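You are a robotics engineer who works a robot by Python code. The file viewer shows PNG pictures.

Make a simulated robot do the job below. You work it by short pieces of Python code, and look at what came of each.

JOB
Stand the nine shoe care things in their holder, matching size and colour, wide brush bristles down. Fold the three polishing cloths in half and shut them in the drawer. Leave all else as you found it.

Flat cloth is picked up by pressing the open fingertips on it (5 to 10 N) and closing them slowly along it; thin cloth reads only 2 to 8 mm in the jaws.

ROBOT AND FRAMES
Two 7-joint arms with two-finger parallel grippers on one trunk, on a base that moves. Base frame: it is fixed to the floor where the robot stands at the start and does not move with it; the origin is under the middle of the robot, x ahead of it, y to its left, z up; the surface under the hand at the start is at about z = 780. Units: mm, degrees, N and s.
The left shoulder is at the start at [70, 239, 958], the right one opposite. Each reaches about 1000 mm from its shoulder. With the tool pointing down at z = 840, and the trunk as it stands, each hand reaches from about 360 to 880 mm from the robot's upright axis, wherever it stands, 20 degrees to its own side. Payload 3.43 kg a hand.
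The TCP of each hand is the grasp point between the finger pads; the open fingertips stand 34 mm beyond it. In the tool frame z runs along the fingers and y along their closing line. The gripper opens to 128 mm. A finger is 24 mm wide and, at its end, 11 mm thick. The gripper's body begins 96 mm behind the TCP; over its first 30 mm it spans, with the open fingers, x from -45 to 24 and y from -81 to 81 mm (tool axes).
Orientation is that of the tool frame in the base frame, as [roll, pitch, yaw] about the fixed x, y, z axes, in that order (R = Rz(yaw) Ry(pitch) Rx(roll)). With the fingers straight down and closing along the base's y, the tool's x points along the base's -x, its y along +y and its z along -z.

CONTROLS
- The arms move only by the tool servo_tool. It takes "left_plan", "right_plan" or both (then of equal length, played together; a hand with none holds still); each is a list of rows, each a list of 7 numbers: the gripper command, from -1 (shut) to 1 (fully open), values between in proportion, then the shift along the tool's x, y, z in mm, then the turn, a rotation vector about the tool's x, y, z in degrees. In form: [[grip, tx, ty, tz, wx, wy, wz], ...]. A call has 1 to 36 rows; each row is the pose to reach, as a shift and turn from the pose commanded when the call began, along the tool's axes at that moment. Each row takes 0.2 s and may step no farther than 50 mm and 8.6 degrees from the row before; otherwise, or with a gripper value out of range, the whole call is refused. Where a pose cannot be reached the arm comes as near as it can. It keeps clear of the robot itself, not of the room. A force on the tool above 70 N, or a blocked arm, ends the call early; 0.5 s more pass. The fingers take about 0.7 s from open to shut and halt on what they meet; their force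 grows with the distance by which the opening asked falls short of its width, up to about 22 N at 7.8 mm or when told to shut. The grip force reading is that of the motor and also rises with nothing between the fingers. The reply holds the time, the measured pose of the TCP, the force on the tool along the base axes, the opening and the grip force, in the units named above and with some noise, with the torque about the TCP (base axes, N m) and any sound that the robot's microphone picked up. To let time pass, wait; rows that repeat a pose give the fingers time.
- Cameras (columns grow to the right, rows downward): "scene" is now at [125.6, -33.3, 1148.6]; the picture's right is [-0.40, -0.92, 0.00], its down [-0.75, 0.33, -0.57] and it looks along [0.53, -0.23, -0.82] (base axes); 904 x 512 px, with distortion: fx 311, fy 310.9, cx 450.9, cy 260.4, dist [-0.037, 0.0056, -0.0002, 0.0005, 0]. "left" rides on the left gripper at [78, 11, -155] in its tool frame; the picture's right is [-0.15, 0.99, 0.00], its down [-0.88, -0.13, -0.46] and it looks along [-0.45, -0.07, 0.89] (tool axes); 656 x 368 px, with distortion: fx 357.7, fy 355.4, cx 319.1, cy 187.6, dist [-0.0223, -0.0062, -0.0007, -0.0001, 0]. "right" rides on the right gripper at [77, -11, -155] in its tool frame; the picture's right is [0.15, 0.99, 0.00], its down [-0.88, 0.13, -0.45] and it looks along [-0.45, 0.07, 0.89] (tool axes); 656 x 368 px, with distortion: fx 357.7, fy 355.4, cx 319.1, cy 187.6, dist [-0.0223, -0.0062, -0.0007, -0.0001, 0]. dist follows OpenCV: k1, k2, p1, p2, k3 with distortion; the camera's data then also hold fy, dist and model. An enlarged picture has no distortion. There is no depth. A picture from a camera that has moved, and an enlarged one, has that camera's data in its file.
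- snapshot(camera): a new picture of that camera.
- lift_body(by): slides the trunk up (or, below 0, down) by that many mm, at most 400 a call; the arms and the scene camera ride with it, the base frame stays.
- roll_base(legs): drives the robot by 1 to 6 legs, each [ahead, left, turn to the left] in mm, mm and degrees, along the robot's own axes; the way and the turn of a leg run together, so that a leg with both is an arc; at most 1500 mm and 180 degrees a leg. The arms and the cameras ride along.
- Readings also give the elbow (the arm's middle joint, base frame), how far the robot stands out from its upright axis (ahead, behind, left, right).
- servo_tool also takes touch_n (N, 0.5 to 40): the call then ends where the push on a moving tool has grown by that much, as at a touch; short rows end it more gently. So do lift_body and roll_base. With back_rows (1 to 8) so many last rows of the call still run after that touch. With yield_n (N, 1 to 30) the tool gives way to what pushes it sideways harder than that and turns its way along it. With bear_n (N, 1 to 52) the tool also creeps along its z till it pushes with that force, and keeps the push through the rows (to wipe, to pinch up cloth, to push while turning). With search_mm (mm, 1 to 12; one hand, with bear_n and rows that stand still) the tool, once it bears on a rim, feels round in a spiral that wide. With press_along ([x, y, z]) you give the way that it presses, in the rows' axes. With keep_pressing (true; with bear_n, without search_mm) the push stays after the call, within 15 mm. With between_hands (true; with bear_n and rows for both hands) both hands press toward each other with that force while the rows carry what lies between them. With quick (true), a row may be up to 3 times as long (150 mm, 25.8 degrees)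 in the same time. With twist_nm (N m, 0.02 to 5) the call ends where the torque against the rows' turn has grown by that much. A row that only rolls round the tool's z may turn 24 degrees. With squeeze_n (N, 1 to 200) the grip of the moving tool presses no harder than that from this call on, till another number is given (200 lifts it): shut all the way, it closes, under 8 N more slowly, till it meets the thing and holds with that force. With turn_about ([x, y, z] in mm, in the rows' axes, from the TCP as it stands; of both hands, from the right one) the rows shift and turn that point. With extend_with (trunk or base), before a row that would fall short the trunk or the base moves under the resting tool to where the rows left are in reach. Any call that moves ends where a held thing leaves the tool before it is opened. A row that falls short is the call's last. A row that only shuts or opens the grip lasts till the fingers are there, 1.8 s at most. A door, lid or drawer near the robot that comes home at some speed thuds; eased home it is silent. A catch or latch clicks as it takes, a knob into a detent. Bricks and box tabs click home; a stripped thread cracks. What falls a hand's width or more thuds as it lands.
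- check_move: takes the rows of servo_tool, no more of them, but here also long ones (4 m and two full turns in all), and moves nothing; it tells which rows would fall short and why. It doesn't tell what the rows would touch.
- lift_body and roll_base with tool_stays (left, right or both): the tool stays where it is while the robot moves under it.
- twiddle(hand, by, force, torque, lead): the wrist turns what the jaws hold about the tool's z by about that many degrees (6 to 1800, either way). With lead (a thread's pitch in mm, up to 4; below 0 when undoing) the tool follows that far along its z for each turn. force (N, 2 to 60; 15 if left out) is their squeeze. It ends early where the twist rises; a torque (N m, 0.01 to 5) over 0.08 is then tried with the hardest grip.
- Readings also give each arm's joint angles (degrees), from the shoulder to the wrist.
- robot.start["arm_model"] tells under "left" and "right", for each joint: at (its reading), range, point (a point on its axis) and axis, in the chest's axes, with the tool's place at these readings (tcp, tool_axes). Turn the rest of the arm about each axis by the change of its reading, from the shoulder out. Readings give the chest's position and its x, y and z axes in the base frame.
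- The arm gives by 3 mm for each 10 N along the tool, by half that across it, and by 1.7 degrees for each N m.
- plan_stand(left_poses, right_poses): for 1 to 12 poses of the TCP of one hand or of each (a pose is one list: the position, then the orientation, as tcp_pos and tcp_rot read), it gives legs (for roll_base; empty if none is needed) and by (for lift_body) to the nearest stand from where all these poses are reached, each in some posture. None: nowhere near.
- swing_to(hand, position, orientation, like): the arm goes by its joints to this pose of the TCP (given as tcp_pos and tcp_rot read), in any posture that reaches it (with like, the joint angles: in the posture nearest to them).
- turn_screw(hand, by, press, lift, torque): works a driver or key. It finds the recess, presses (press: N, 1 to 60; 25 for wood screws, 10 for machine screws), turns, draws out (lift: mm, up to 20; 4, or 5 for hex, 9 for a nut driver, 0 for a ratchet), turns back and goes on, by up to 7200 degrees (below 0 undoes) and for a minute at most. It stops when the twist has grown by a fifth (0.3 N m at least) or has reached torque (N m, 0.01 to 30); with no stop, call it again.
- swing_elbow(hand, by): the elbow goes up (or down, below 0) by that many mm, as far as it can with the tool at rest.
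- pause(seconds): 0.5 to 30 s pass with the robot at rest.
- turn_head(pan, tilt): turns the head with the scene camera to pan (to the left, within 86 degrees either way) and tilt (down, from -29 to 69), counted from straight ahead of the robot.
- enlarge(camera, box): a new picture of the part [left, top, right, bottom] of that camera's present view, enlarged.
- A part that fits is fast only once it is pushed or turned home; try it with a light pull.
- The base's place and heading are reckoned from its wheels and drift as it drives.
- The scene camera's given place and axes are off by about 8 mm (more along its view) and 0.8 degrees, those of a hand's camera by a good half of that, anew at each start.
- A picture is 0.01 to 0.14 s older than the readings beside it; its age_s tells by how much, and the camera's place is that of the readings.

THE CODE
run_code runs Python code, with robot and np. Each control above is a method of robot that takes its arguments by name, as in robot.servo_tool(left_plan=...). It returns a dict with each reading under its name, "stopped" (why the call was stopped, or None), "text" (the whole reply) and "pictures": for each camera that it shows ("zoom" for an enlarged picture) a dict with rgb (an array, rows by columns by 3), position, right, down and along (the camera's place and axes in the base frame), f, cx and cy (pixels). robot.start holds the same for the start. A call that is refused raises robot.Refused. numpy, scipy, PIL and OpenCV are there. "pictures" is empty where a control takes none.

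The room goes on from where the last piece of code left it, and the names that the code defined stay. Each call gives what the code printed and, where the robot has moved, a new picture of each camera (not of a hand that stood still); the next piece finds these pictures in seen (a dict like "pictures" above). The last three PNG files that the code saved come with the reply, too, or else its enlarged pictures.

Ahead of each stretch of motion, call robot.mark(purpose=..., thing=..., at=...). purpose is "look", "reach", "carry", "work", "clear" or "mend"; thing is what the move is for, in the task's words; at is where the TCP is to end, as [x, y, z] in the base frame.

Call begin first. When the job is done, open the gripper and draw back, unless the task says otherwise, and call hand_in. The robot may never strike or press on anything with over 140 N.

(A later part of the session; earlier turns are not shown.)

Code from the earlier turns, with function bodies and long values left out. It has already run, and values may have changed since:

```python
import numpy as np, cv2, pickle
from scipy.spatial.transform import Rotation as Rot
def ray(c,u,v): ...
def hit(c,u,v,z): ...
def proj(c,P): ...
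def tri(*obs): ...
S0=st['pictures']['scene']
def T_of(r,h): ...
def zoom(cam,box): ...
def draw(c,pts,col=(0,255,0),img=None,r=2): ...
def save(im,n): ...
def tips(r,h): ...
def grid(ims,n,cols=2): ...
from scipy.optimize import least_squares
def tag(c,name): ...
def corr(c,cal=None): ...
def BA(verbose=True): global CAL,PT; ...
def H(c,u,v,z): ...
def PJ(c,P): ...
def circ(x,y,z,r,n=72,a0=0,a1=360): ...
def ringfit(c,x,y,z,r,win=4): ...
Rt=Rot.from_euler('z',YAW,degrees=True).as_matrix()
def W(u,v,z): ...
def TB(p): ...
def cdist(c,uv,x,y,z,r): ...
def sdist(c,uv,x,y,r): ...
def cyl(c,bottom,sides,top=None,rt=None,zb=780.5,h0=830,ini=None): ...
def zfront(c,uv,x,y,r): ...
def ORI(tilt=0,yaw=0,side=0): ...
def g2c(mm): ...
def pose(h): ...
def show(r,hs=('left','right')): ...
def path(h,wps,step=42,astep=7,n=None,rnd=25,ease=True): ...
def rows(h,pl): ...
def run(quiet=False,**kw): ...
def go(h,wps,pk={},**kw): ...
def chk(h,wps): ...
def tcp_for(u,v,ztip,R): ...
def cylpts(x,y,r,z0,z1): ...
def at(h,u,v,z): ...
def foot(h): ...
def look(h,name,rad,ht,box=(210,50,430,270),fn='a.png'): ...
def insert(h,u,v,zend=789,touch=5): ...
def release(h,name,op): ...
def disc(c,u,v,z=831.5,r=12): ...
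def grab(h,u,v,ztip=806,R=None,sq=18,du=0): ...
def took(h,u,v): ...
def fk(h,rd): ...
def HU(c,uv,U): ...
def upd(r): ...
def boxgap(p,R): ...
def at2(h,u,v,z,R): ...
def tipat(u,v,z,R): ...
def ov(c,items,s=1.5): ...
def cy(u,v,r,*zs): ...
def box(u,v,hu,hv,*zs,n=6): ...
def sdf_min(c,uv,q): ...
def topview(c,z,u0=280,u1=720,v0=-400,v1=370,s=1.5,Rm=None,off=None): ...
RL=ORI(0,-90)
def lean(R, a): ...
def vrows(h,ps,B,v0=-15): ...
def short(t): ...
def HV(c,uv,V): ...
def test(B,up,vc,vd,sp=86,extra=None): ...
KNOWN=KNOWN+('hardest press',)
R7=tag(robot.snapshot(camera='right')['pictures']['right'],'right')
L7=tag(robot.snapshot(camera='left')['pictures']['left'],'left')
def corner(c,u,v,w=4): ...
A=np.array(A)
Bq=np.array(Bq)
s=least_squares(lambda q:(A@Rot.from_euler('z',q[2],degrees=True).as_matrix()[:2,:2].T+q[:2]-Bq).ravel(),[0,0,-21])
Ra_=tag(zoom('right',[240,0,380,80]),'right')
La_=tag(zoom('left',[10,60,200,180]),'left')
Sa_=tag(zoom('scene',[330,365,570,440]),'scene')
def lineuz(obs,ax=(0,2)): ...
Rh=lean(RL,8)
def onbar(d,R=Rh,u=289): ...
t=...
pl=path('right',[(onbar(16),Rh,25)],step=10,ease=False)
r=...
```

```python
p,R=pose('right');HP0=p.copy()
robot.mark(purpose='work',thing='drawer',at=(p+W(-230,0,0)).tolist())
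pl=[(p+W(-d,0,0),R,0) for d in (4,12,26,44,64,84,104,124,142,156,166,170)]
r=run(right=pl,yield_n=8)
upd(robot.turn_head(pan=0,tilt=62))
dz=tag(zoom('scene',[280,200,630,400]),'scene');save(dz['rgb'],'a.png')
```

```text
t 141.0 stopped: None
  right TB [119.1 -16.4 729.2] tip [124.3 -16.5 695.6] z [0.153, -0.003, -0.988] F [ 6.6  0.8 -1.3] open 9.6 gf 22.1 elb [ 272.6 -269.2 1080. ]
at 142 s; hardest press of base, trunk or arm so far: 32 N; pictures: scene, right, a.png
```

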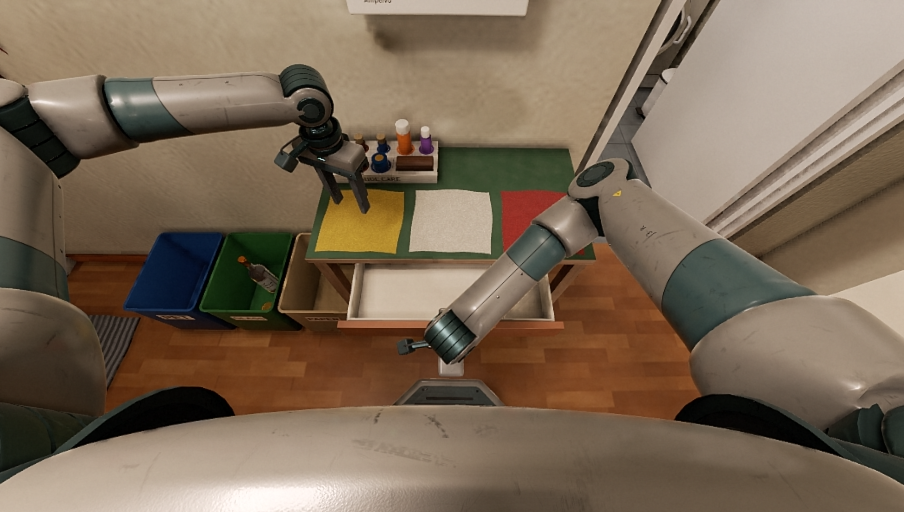

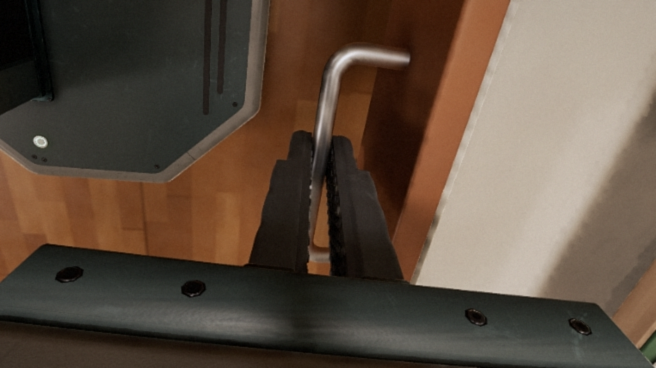

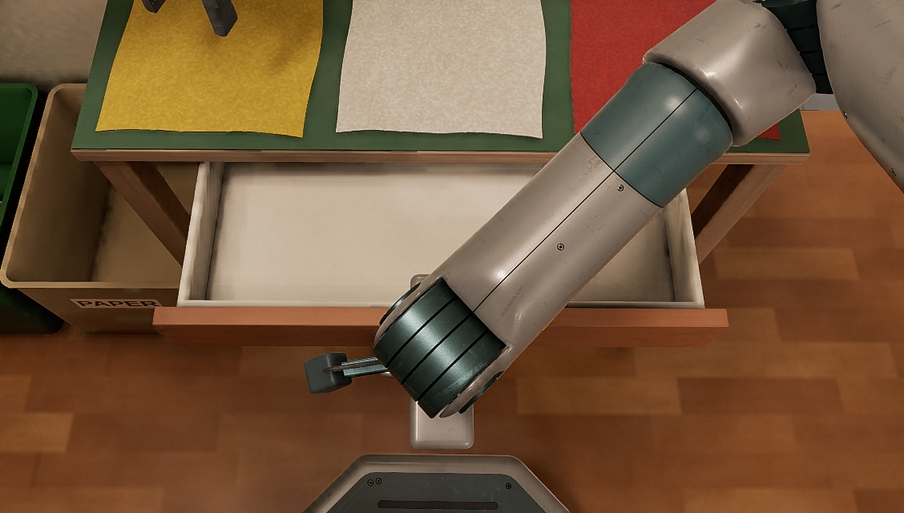

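```python
p,R=pose('right')
pl=[(p+W(-d,0,0),R,0) for d in np.linspace(8,80,10)]
e=p+W(-80,0,0);Ru=lean(RL,-3);tipe=e+34*R[:,2]
ex=[(tipe+W(-3,0,35)-34*RL[:,2],RL,24),(tipe+W(0,0,75)-34*Ru[:,2],Ru,24),(tipat(200,-70,810,RL),RL,24)]
print(robot.check_move(right_plan=rows('right',pl+ex))['text'])
r=run(right=pl,touch_n=12);print('out by',TB(HP0-pose('right')[0]))
```

```text
every row is in reach
t 145.9 stopped: None
  right TB [ 38.6 -16.3 728.9] tip [ 43.7 -16.4 695.3] z [0.151, -0.005, -0.988] F [ 5.9 -1.4 -3.9] open 9.6 gf 21.9 elb [ 243.1 -239.8 1033. ]
out by [248.5  -0.7   0.7]
at 146 s; hardest press of base, trunk or arm so far: 32 N; pictures: scene, right
```

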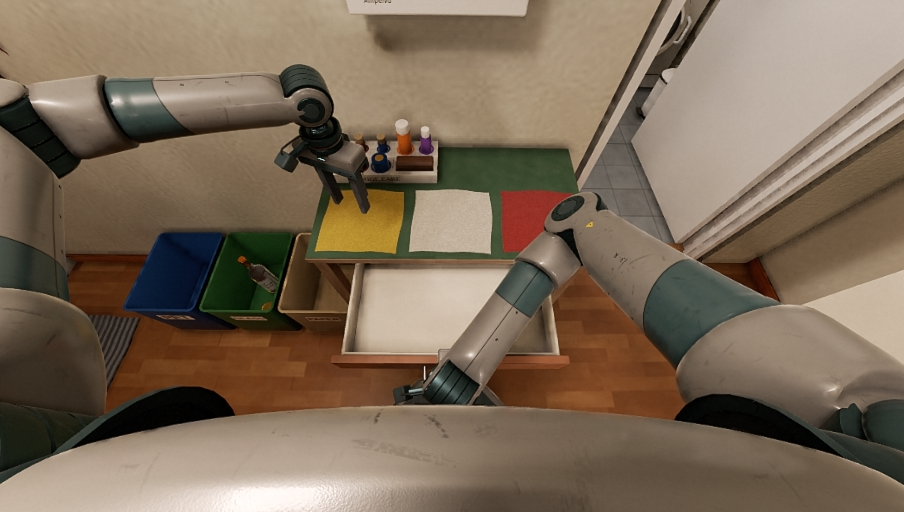

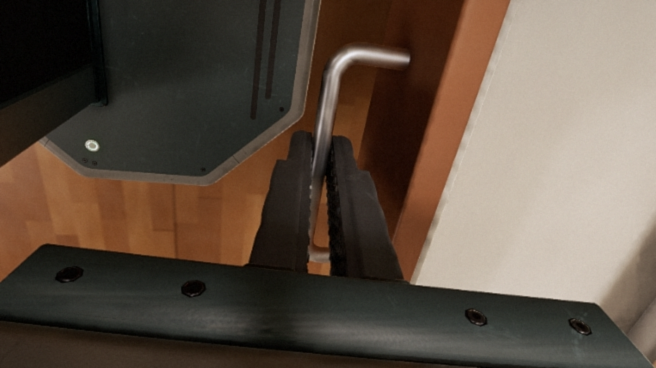

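```python
def rect(c,z,u0,u1,v0,v1,s=2):
    uu=np.arange(u1,u0,-1/s);vv=np.arange(v1,v0,-1/s);V,Uu=np.meshgrid(vv,uu)
    P=np.stack([Uu.ravel(),V.ravel(),np.full(Uu.size,z)],1)@Rt.T;q=proj(corr(c),P).astype(np.float32)
    return cv2.remap(c['rgb'],q[:,0].reshape(V.shape),q[:,1].reshape(V.shape),cv2.INTER_LINEAR),uu,vv
CL={}
for n,vc in (('yellow',222),('white',-18),('red',-257)):
    im,uu,vv=rect(S0,781,322,546,vc-120,vc+120);f=im.astype(float);m=f[...,0]>(f[...,1]*.5+62)
    k,lab=cv2.connectedComponents(m.astype(np.uint8));m=lab==lab[len(uu)//2,len(vv)//2]
    row=m[np.abs(uu-437)<8];vl=np.mean([vv[x].max() for x in row]);vr=np.mean([vv[x].min() for x in row]);o=[]
    for v in (vl-19,(vl+vr)/2,vr+19):
        col=m[:,np.abs(vv-v)<5].T;a=np.mean([uu[x].min() for x in col]);b=np.mean([uu[x].max() for x in col]);o.append([(a+b)/2+2.3,v-2.3,b-a])
    CL[n]=np.array(o);print(n,round(vl-2.3,1),round(vr-2.3,1),CL[n].round(1).tolist())
S8=tag(zoom('scene',[280,160,630,400]),'scene')
print('drawer',[TB(H(S8,*uv,750)) for uv in []]);save(S8['rgb'],'a.png')
pts=np.array([W(a[0],a[1],781) for n in CL for a in CL[n]])
save(draw(corr(L7),pts,r=3),'b.png')
```

```text
yellow 326.3 112.1 [[441.0, 307.3, 198.0], [442.6, 219.2, 204.5], [435.8, 131.1, 199.8]]
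white 86.0 -127.8 [[442.2, 67.0, 198.0], [442.9, -20.9, 203.7], [435.8, -108.8, 198.4]]
red -153.8 -368.2 [[441.6, -172.8, 198.4], [442.1, -261.0, 203.8], [435.2, -349.2, 199.6]]
drawer []
at 146 s; hardest press of base, trunk or arm so far: 32 N; pictures: a.png, b.png
```

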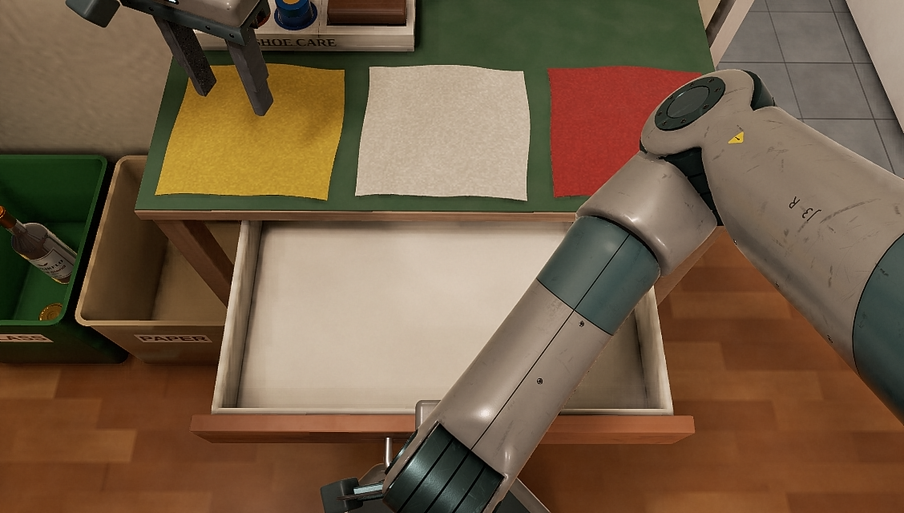

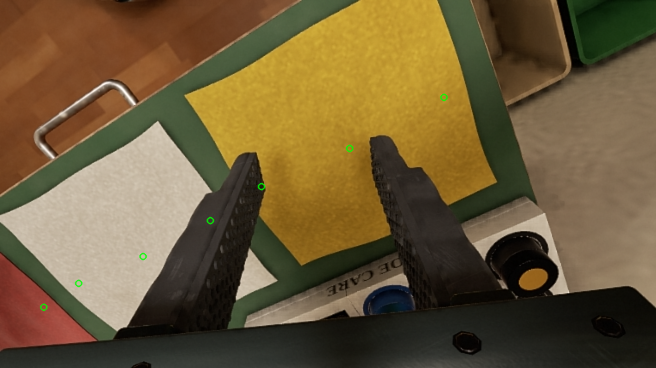

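```python
print('panel top',HU(S8,(192,431),77),HU(S8,(694,434),77));zt=HU(S8,(192,431),77)[2]
print('panel back',TB(H(S8,192,415,zt)))
for z in (735,745): print(z,'inner top corners',TB(H(S8,221,407,z)),TB(H(S8,663,409,z)),TB(H(S8,250,224,z)))
vl=TB(H(S8,221,407,742))[1]
print('floor by left wall',HV(S8,(238,400),vl),HV(S8,(260,235),vl))
print('camera overhang',[TB(H(dz,305,372,z))[1]+16.4 for z in (880,900,920)],'flange',[TB(H(dz,410,425,z))[1]+16.4 for z in (830,870)])
def both(wl,wr,n=None,**k):
    n=n or max(len(path('left',wl,**k)),len(path('right',wr,**k)))
    return dict(left=path('left',wl,n=n,**k),right=path('right',wr,n=n,**k))
def chk2(d): print(short(robot.check_move(left_plan=rows('left',d['left']),right_plan=rows('right',d['right']))['text']))
```

```text
panel top [ 77.  254.  734.4] [  77.  -294.8  714.2]
panel back [ 93.7 257.  734.4]
735 inner top corners [102.1 226.7 735. ] [ 100.  -257.6  735. ] [326.6 225.6 735. ]
745 inner top corners [100.1 223.5 745. ] [  98.  -254.2  745. ] [321.5 222.4 745. ]
floor by left wall [120.4 224.4 684.1] [332.8 224.4 690.9]
camera overhang [np.float64(102.27397688280362), np.float64(99.03769408965223), np.float64(95.80141129650085)] flange [np.float64(25.744145183775608), np.float64(24.589066225687464)]
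at 146 s; hardest press of base, trunk or arm so far: 32 N; pictures: none, as the robot has not moved
```

```python
release('right','drawer handle',24)
p,R=pose('right');tipe=p+34*R[:,2];c_=CL['yellow']
OP=40
wr=[(tipe+W(-3,0,35)-34*RL[:,2],RL,24),(tipe+W(2,0,85)-34*Ru[:,2],Ru,24),(tipat(250,55,825,RL),RL,OP),(tipat(c_[2][0],c_[2][1]-2,825,RL),RL,OP),(tipat(c_[2][0],c_[2][1],792,RL),RL,OP)]
wl=[(tipat(425,330,860,ORI(0,-70)),ORI(0,-70),OP),(tipat(c_[0][0],c_[0][1]+5,830,RL),RL,OP),(tipat(c_[0][0],c_[0][1],792,RL),RL,OP)]
d=both(wl,wr,rnd=22);chk2(d)
print([ (round(TB(a[0]-b[0])[1]),round(TB(a[0]-b[0])[0])) for a,b in zip(d['left'],d['right'])])
robot.mark(purpose='reach',thing='yellow polishing cloth',at=tipat(c_[2][0],c_[2][1],781,RL).tolist())
r=run(**d)
S9=tag(zoom('scene',[270,120,540,290]),'scene');save(S9['rgb'],'a.png')
```

```text
every row is in reach
[(234, 362), (247, 362), (259, 357), (262, 328), (262, 293), (262, 258), (263, 223), (263, 187), (261, 152), (247, 117), (227, 83), (207, 49), (187, 15), (178, 5), (176, 5)]
t 151.3 stopped: None
  left TB [441.6 305.3 826.9] tip [441.8 305.4 792.9] z [0.005, 0.002, -1.0] F [-0.2 -0.2  0.4] open 40.0 gf 0.1 elb [ 209.  513. 1204.]
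  right TB [436.2 128.2 824.7] tip [436.  128.2 790.7] z [-0.005, 0.0, -1.0] F [-0.4 -0.4 -0.1] open 38.9 gf 0.0 elb [ 297.1 -165.5 1168. ]
at 151 s; hardest press of base, trunk or arm so far: 32 N; pictures: scene, right, left, a.png
```

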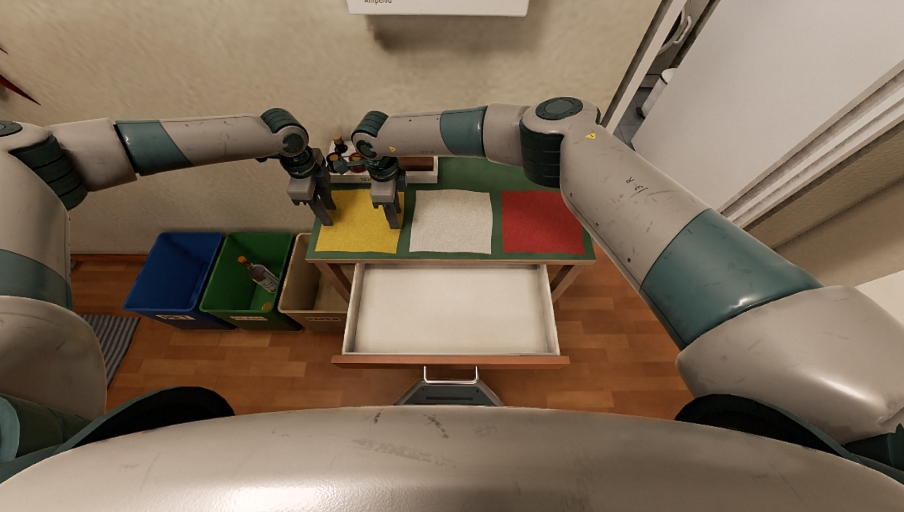

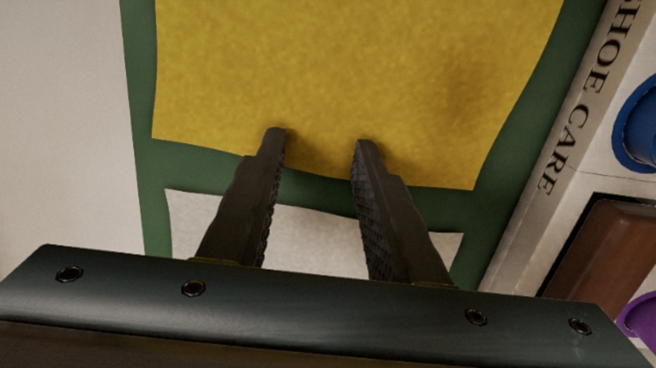

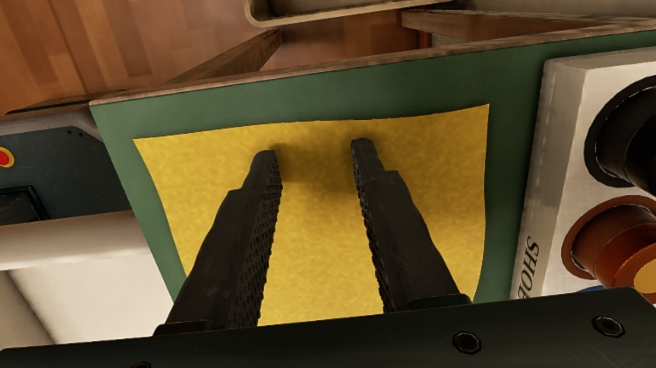

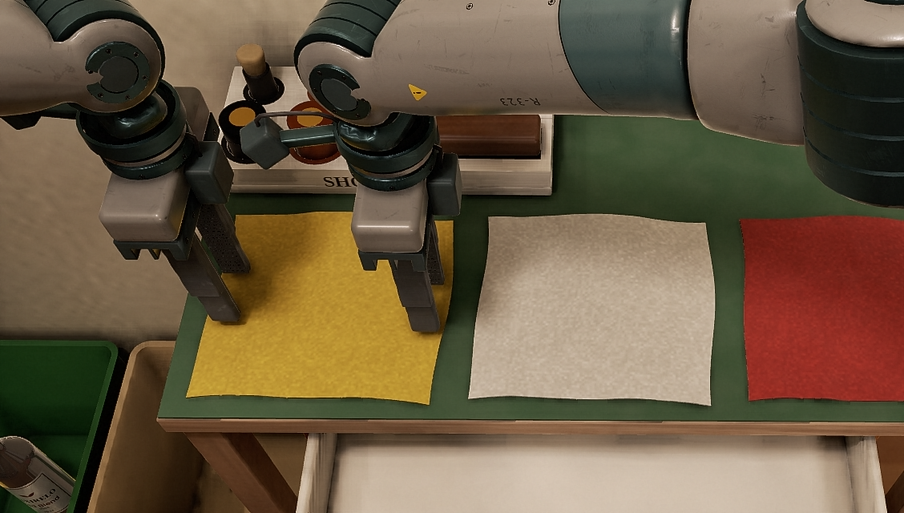

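```python
Rc=tag(robot.snapshot(camera='right')['pictures']['right'],'right');Lc=tag(robot.snapshot(camera='left')['pictures']['left'],'left')
print([TB(H(Rc,*corner(Rc,*uv),781)) for uv in [(153,138),(474,190)]],[TB(H(Lc,*corner(Lc,*uv),781)) for uv in [(133,139),(489,104)]])
robot.mark(purpose='work',thing='yellow polishing cloth: pinch the middle line',at=tipat(c_[2][0],c_[2][1],781,RL).tolist())
def press(c_,zs=(786,783.5,783,783,783,783)):
    return run(left=[(tipat(c_[0][0],c_[0][1]-1,z,RL),RL,OP) for z in zs],right=[(tipat(c_[2][0],c_[2][1],z,RL),RL,OP) for z in zs],bear_n=7,keep_pressing=True)
r=press(c_);print(r['text'][-700:])
```

```text
[array([336.1, 120.4, 781. ]), array([536.9, 112.5, 781. ])] [array([340.6, 331.1, 781. ]), array([539.5, 324. , 781. ])]
t 152.7 stopped: None
  left TB [441.  306.2 815.5] tip [440.9 306.3 781.5] z [-0.002, 0.003, -1.0] F [-2.3  1.3  9.1] open 39.6 gf 0.1 elb [ 210.5  509.3 1197. ]
  right TB [435.4 130.9 817.3] tip [435.5 130.8 783.3] z [0.002, -0.003, -1.0] F [ 0.8 -2.9  7.6] open 38.9 gf 0.1 elb [ 294.5 -159.  1163. ]
]
right_still pressing with: 7
right_wrist_torque: [0.07, 0.27, -0.07]
right_opening: 38.9
right_finger_force: 0.1
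right_joint angles: [74.9, -9.3, -104.8, 58.9, -97.2, 72.1, -19.3]
right_elbow: [218.0, -254.0, 1163.0]
left joints allow a turn about the tool's z of: [130.0, -220.0]
right joints allow a turn about the tool's z of: [190.0, -150.0]
trunk travel left (down, up): [-760.0, 180.0]
robot x, y, heading: [-166.6, 52.1, -21.6]
stands out: [680.0, 300.0, 610.0, 310.0]
chest position: [-164.1, 50.6, 1279.2]
chest axes: [[0.9283, -0.3718, -0.0027], [0.3718, 0.9283, -0.0013], [0.0029, 0.0002, 1.0]]
head pan, tilt: [0.0, 62.0]
hardest press of base, trunk or arm so far: 32 N
stops so far: 1
at 153 s; hardest press of base, trunk or arm so far: 32 N; pictures: scene, right, left
```

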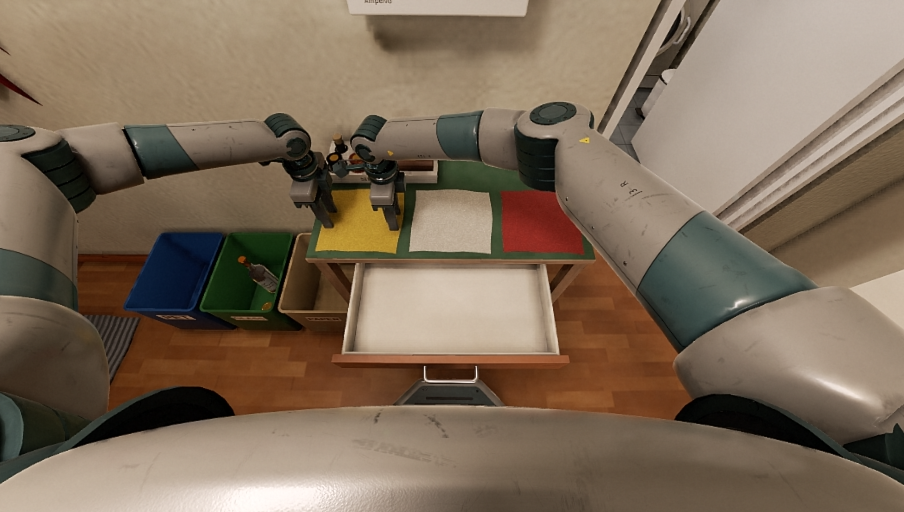

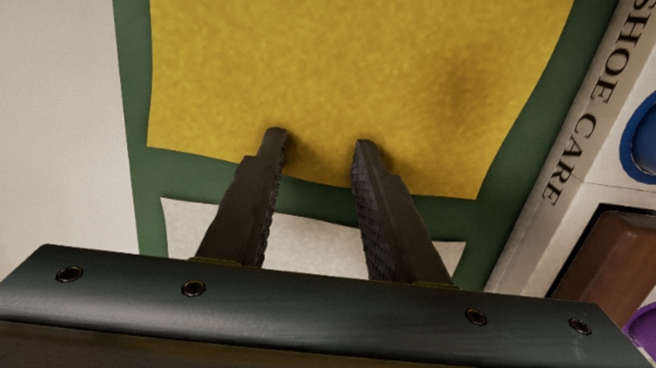

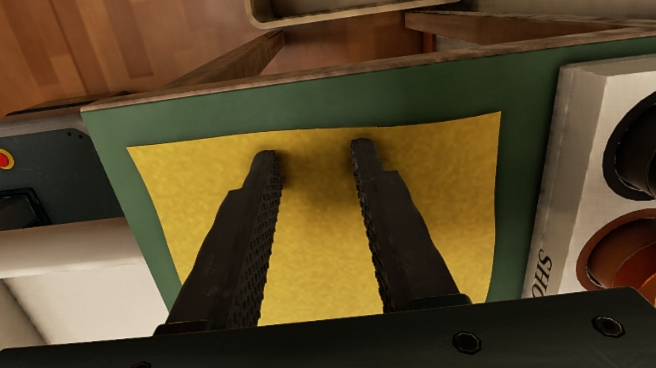

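```python
def pinch():
    gs=[36,32,28,24,20,16,12,8,4,0,0]
    return run(**{h:[(*pose(h),g) for g in gs] for h in('left','right')},bear_n=7,squeeze_n=200)
r=pinch()
S9=tag(zoom('scene',[290,150,450,270]),'scene');save(S9['rgb'],'a.png')
```

```text
t 161.5 stopped: None
  left TB [441.6 306.1 815.5] tip [441.5 306.1 781.5] z [-0.003, 0.0, -1.0] F [ 0.6 -0.3  6.6] open 2.6 gf 8.5 elb [ 210.5  509.3 1196. ]
  right TB [435.9 131.6 817.4] tip [436.  131.9 783.4] z [0.003, 0.009, -1.0] F [1.5 0.8 7.8] open 3.0 gf 7.6 elb [ 294.7 -162.2 1163. ]
at 162 s; hardest press of base, trunk or arm so far: 32 N; pictures: scene, right, left, a.png
```

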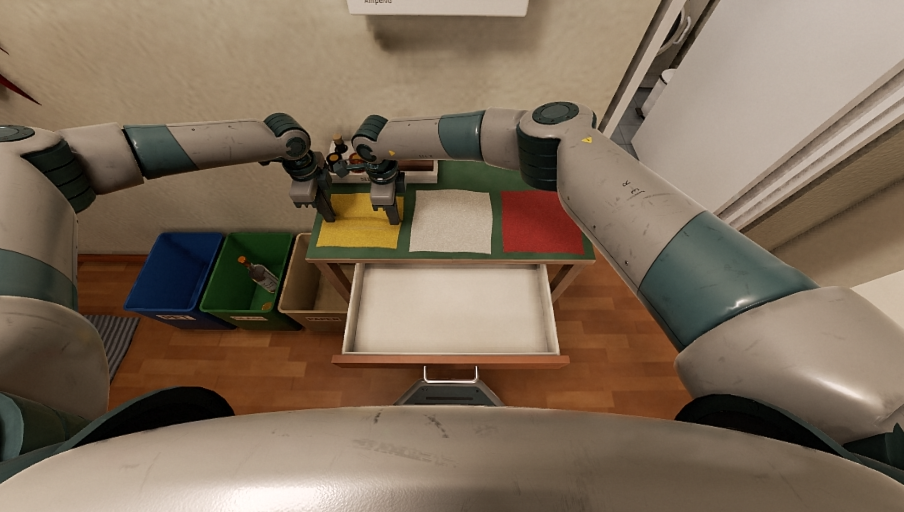

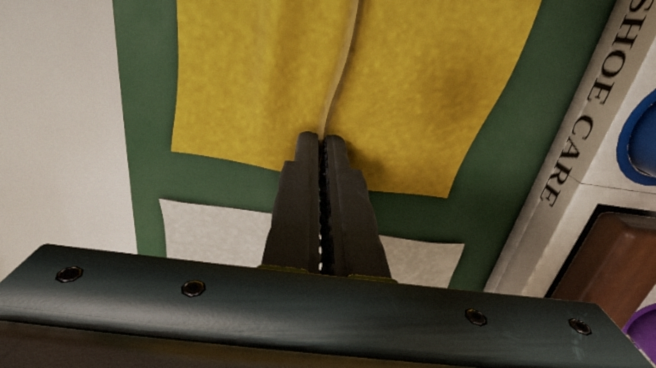

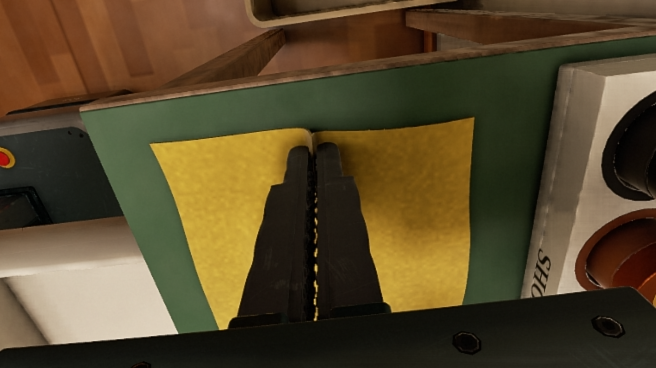

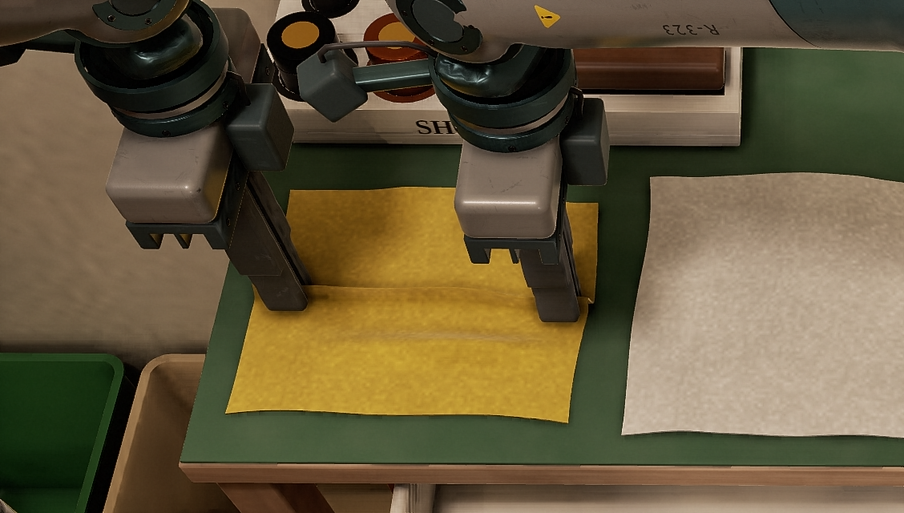

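```python
def pair(offs,leans=None,g=None,**k):
    """offsets of the fingertips (table axes) for both hands alike"""
    w={}
    for h in('left','right'):
        p,R=pose(h);t=p+34*R[:,2];w[h]=[]
        for i,o in enumerate(offs):
            Rn=R if leans is None else lean(RL,leans[i]);w[h].append((t+W(*o)-34*Rn[:,2],Rn,None if g is None else g[i]))
    return both(w['left'],w['right'],**k)
d=pair([(0,0,108)],step=22);chk2(d)
robot.mark(purpose='work',thing='yellow polishing cloth: fold in half',at=d['right'][-1][0].tolist())
r=run(**d)
S9=tag(zoom('scene',[270,130,450,270]),'scene');save(S9['rgb'],'a.png')
```

```text
every row is in reach
t 163.3 stopped: None
  left TB [440.6 306.5 920.7] tip [440.4 306.5 886.7] z [-0.007, 0.0, -1.0] F [-0.  -0.5  0.2] open 2.6 gf 8.4 elb [ 200.7  529.1 1249. ]
  right TB [435.6 132.  921.8] tip [435.6 132.2 887.8] z [0.0, 0.007, -1.0] F [ 0.1 -0.2 -0.7] open 2.6 gf 7.7 elb [ 312.  -182.3 1226. ]
at 163 s; hardest press of base, trunk or arm so far: 32 N; pictures: scene, right, left, a.png
```

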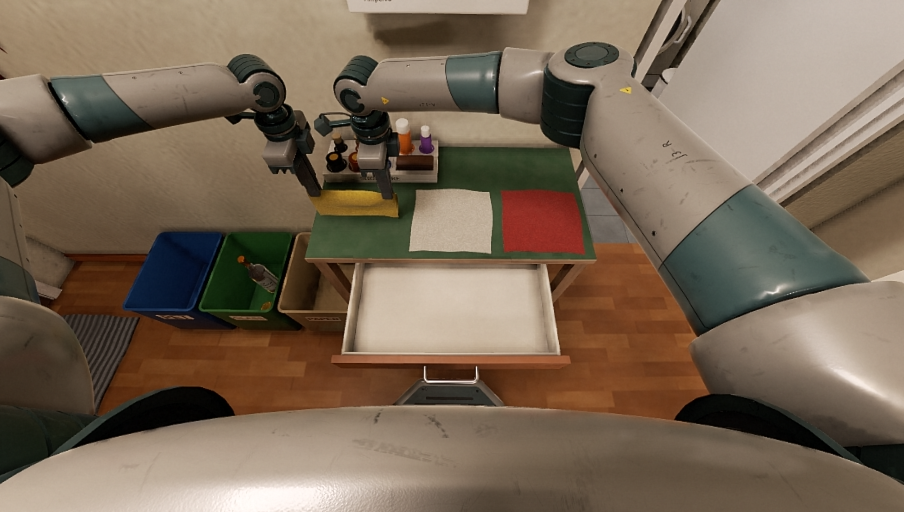

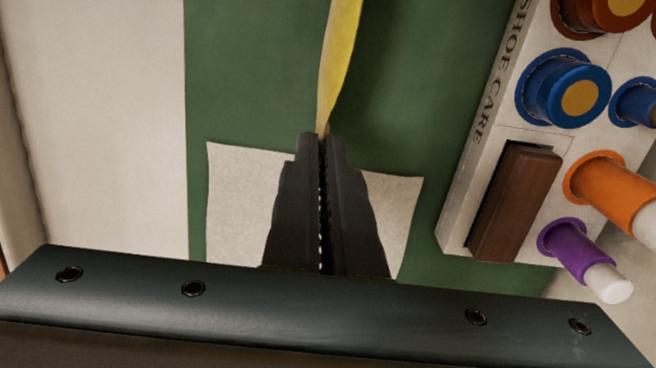

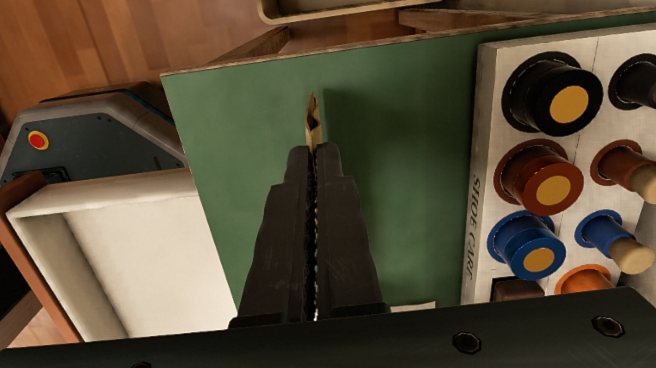

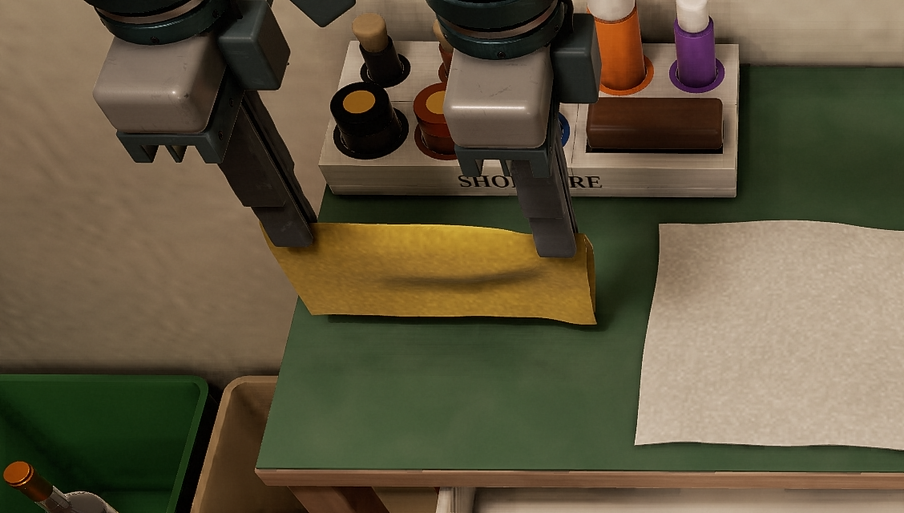

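```python
Ld=tag(zoom('left',[0,160,230,310]),'left');Sd=tag(zoom('scene',[320,250,580,385]),'scene')
save(cv2.resize(Ld['rgb'],None,fx=1.5,fy=1.5,interpolation=cv2.INTER_CUBIC),'a.png');save(Sd['rgb'],'b.png')
```

```text
at 164 s; hardest press of base, trunk or arm so far: 32 N; pictures: a.png, b.png
```

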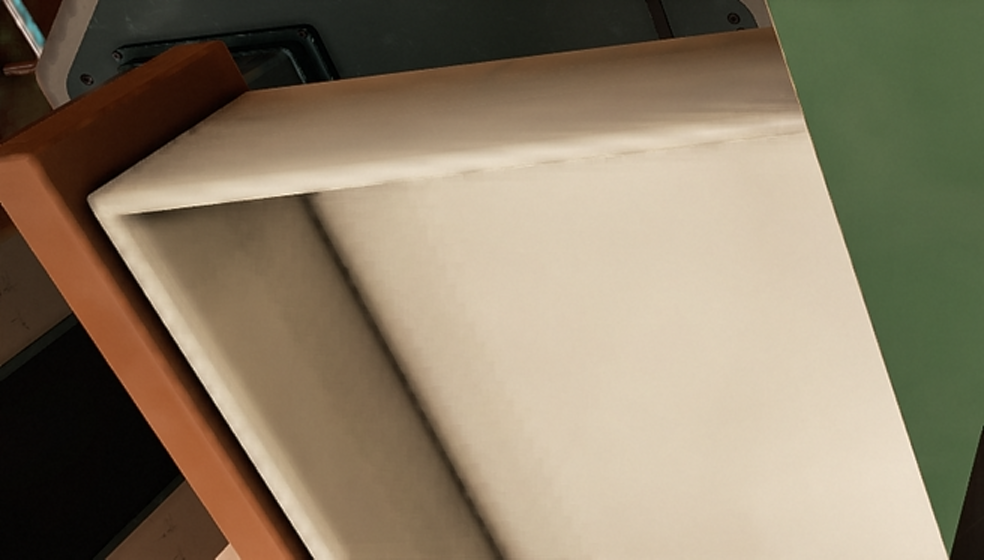

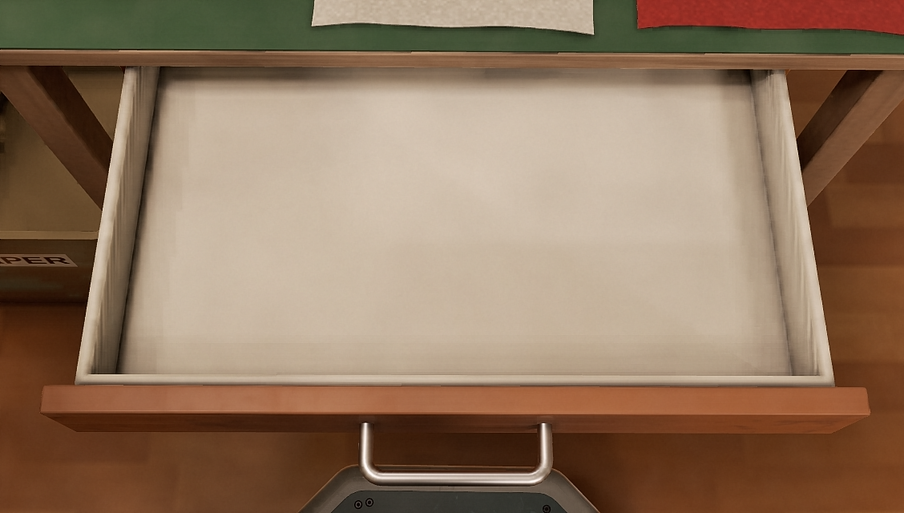

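```python
ct,e=tri((corr(Ld),115/1.5,215/1.5),(corr(Sd),90,374));ct=TB(ct);print('inner top corner',ct,e)
print('floor (front wall)',HU(Ld,(400/1.5,378/1.5),ct[0]),HU(Ld,(310/1.5,205/1.5),ct[0]))
print('floor (left wall)',HV(Sd,(119,370),ct[1]),HV(Sd,(158,80),ct[1]))
cr=TB(H(Sd,820,376,ct[2]));print('right corner',cr,'floor',HV(Sd,(791,372),cr[1]),HV(Sd,(752,80),cr[1]))
print('panel',TB(tri((corr(Ld),30/1.5,153/1.5),(corr(Sd),43,386))[0]))
```

```text
inner top corner [ 98.  226.3 745.6] [2.3106493914477007, 2.310649391447644]
floor (front wall) [ 98.  117.8 686.2] [ 98.  193.1 684.3]
floor (left wall) [115.8 226.3 676.1] [346.4 226.3 682.4]
right corner [  97.9 -255.9  745.6] floor [ 112.5 -255.9  686.6] [ 341.5 -255.9  695.3]
panel [ 90.  252.4 750.9]
at 164 s; hardest press of base, trunk or arm so far: 32 N; pictures: none, as the robot has not moved
```

```python
def mid():
    return np.mean([TB(pose(h)[0]+34*pose(h)[1][:,2]) for h in('left','right')],0)
def pair_to(pts,**k):
    m=mid();return pair([np.array(p[:3])-m for p in pts],[p[3] for p in pts],g=[p[4] if len(p)>4 else None for p in pts],**k)
VD=102
d=pair_to([(345,VD+10,887,2),(303,VD,872,4),(300,VD,775,6),(278,VD,755,8),(243,VD,724,11),(205,VD,693,13)],step=22,rnd=16)
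print(len(d['left']));chk2(d)
m=mid();t=pair_to([(345,VD+10,887,2),(300,VD,775,6),(205,VD,693,13),(190,VD,720,13),(200,VD-20,810,5)],step=42);chk2(t)
robot.mark(purpose='carry',thing='yellow polishing cloth into the drawer',at=d['right'][-1][0].tolist())
r=run(**d)
S9=tag(zoom('scene',[310,230,520,370]),'scene');save(S9['rgb'],'a.png')
```

```text
21
every row is in reach
every row is in reach
t 169.2 stopped: None
  left TB [200.9 188.4 725.4] tip [208.6 188.5 692.3] z [0.225, 0.001, -0.974] F [-0.1  0.2  0.8] open 2.6 gf 8.2 elb [ 166.   499.7 1085. ]
  right TB [195.1  14.2 727.5] tip [202.6  13.9 694.3] z [0.22, -0.006, -0.976] F [ 0.4 -0.6 -0.9] open 2.6 gf 7.8 elb [ 272.4 -271.4 1081. ]
at 169 s; hardest press of base, trunk or arm so far: 32 N; pictures: scene, right, left, a.png
```

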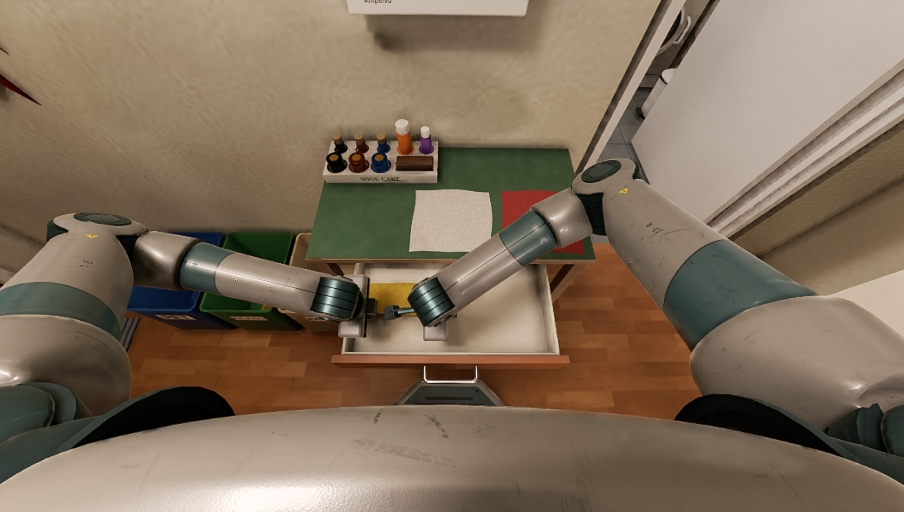

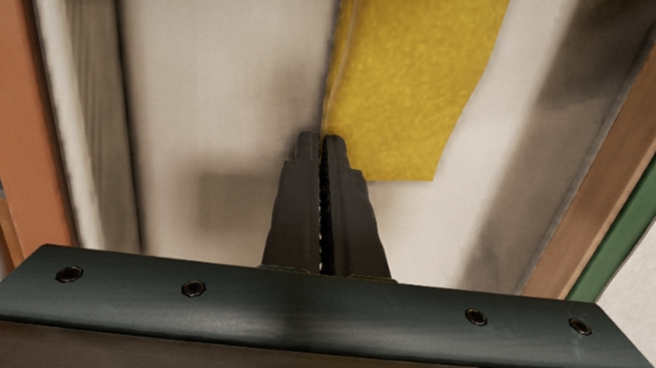

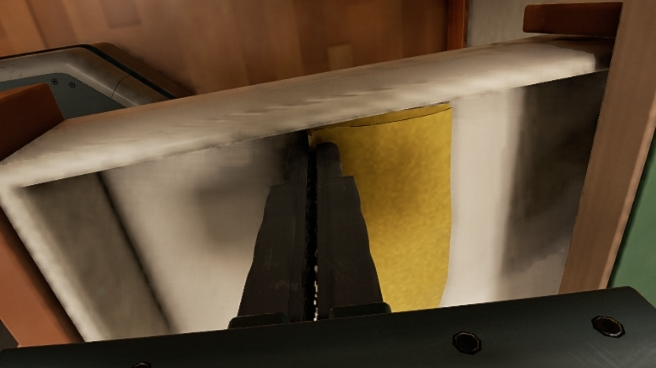

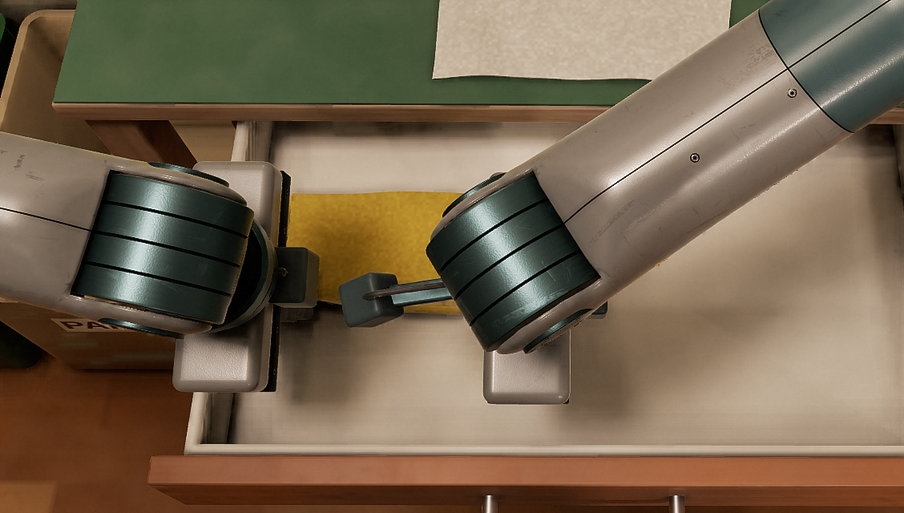

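```python
def letgo(op=34):
    return run(quiet=True,**{h:[(*pose(h),op)] for h in('left','right')})
robot.mark(purpose='clear',thing='yellow polishing cloth',at=pose('right')[0].tolist())
letgo()
m=mid();d=pair_to([(m[0]-10,m[1],725,13),(m[0]-10,m[1]-5,770,8)],step=30);chk2(d)
r=run(**d)
Ry=tag(robot.snapshot(camera='right')['pictures']['right'],'right');Ly=tag(robot.snapshot(camera='left')['pictures']['left'],'left')
a=tag(zoom('right',[220,0,520,170]),'right');b=tag(zoom('left',[220,100,520,300]),'left');grid([a['rgb'],b['rgb']],'a.png')
```

```text
every row is in reach
t 171.3 stopped: None
  left TB [193.7 184.4 802.3] tip [198.4 184.3 768.6] z [0.139, -0.001, -0.99] F [-0.6  0.1  0.3] open 33.7 gf 0.1 elb [ 183.9  508.7 1128. ]
  right TB [187.4   8.5 804.6] tip [192.1   8.8 770.9] z [0.139, 0.007, -0.99] F [ 0.2 -1.  -1.1] open 33.7 gf 0.0 elb [ 291.2 -289.9 1126. ]
at 171 s; hardest press of base, trunk or arm so far: 32 N; pictures: scene, right, left, a.png
```

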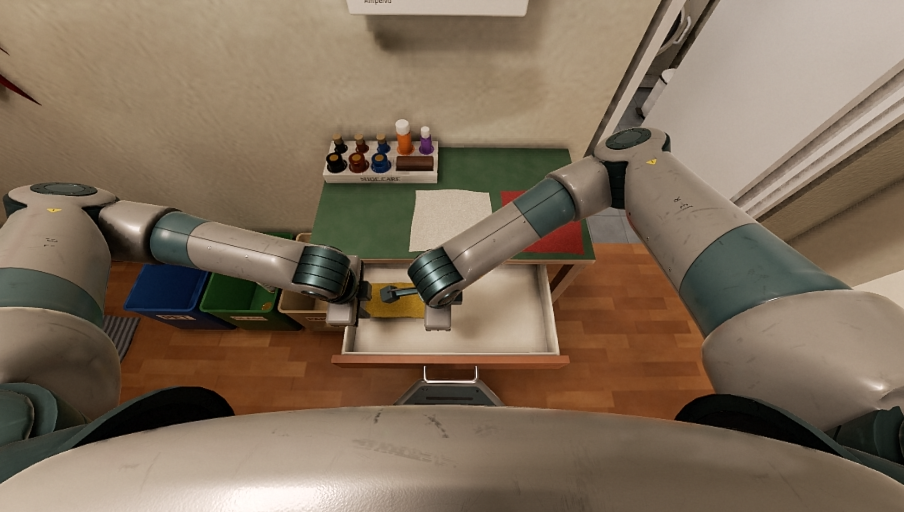

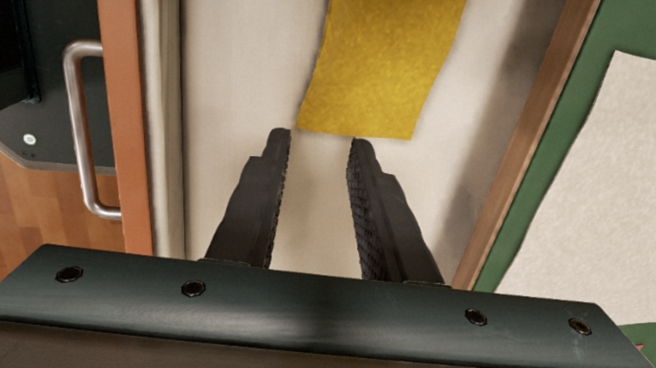

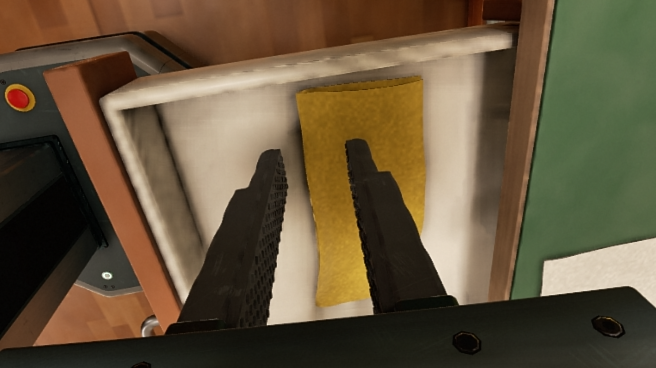

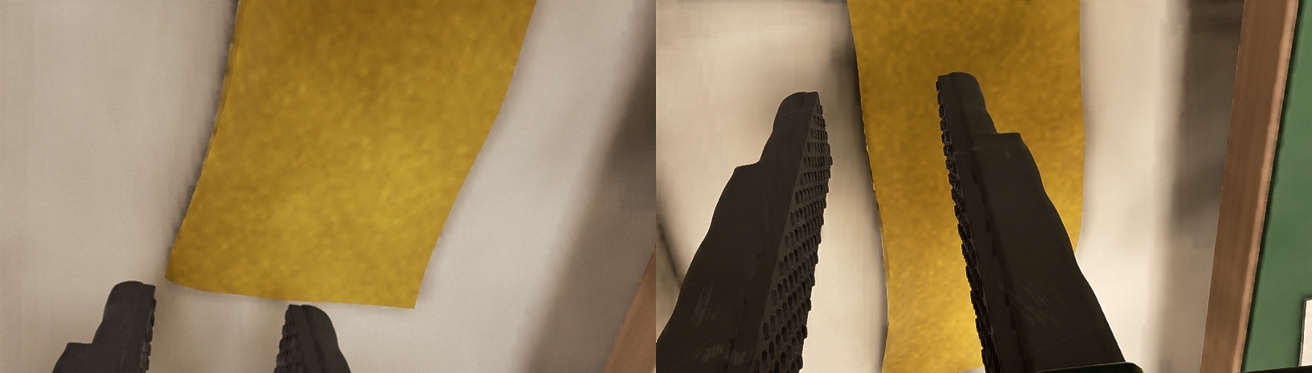

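```python
def to_cloth(n,via):
    c_=CL[n];w={}
    for h,a,s in(('left',c_[0],1),('right',c_[2],-1)):
        w[h]=[(tipat(u+3*s,v+88*s,z,RL),RL,OP) for u,v,z in via]+[(tipat(a[0],a[1]-(1 if s>0 else 0),822,RL),RL,OP),(tipat(a[0],a[1]-(1 if s>0 else 0),792,RL),RL,OP)]
    d=both(w['left'],w['right'],rnd=22);chk2(d)
    robot.mark(purpose='reach',thing=n+' polishing cloth',at=tipat(c_[2][0],c_[2][1],781,RL).tolist())
    return run(**d)
r=to_cloth('red',[(250,30,820)])
Sy=tag(zoom('scene',[335,250,475,345]),'scene');save(Sy['rgb'],'a.png')
```

```text
every row is in reach
t 175.3 stopped: None
  left TB [ 442.4 -173.9  825.7] tip [ 442.5 -173.8  791.7] z [0.002, 0.002, -1.0] F [ 0.1 -0.4  0.6] open 39.6 gf 0.1 elb [ 294.2  123.7 1145. ]
  right TB [ 434.7 -349.   825.9] tip [ 434.6 -349.   791.9] z [-0.003, 0.0, -1.0] F [ 0.9 -0.9 -0.8] open 39.6 gf 0.1 elb [ 206.  -542.2 1227. ]
at 175 s; hardest press of base, trunk or arm so far: 32 N; pictures: scene, right, left, a.png
```

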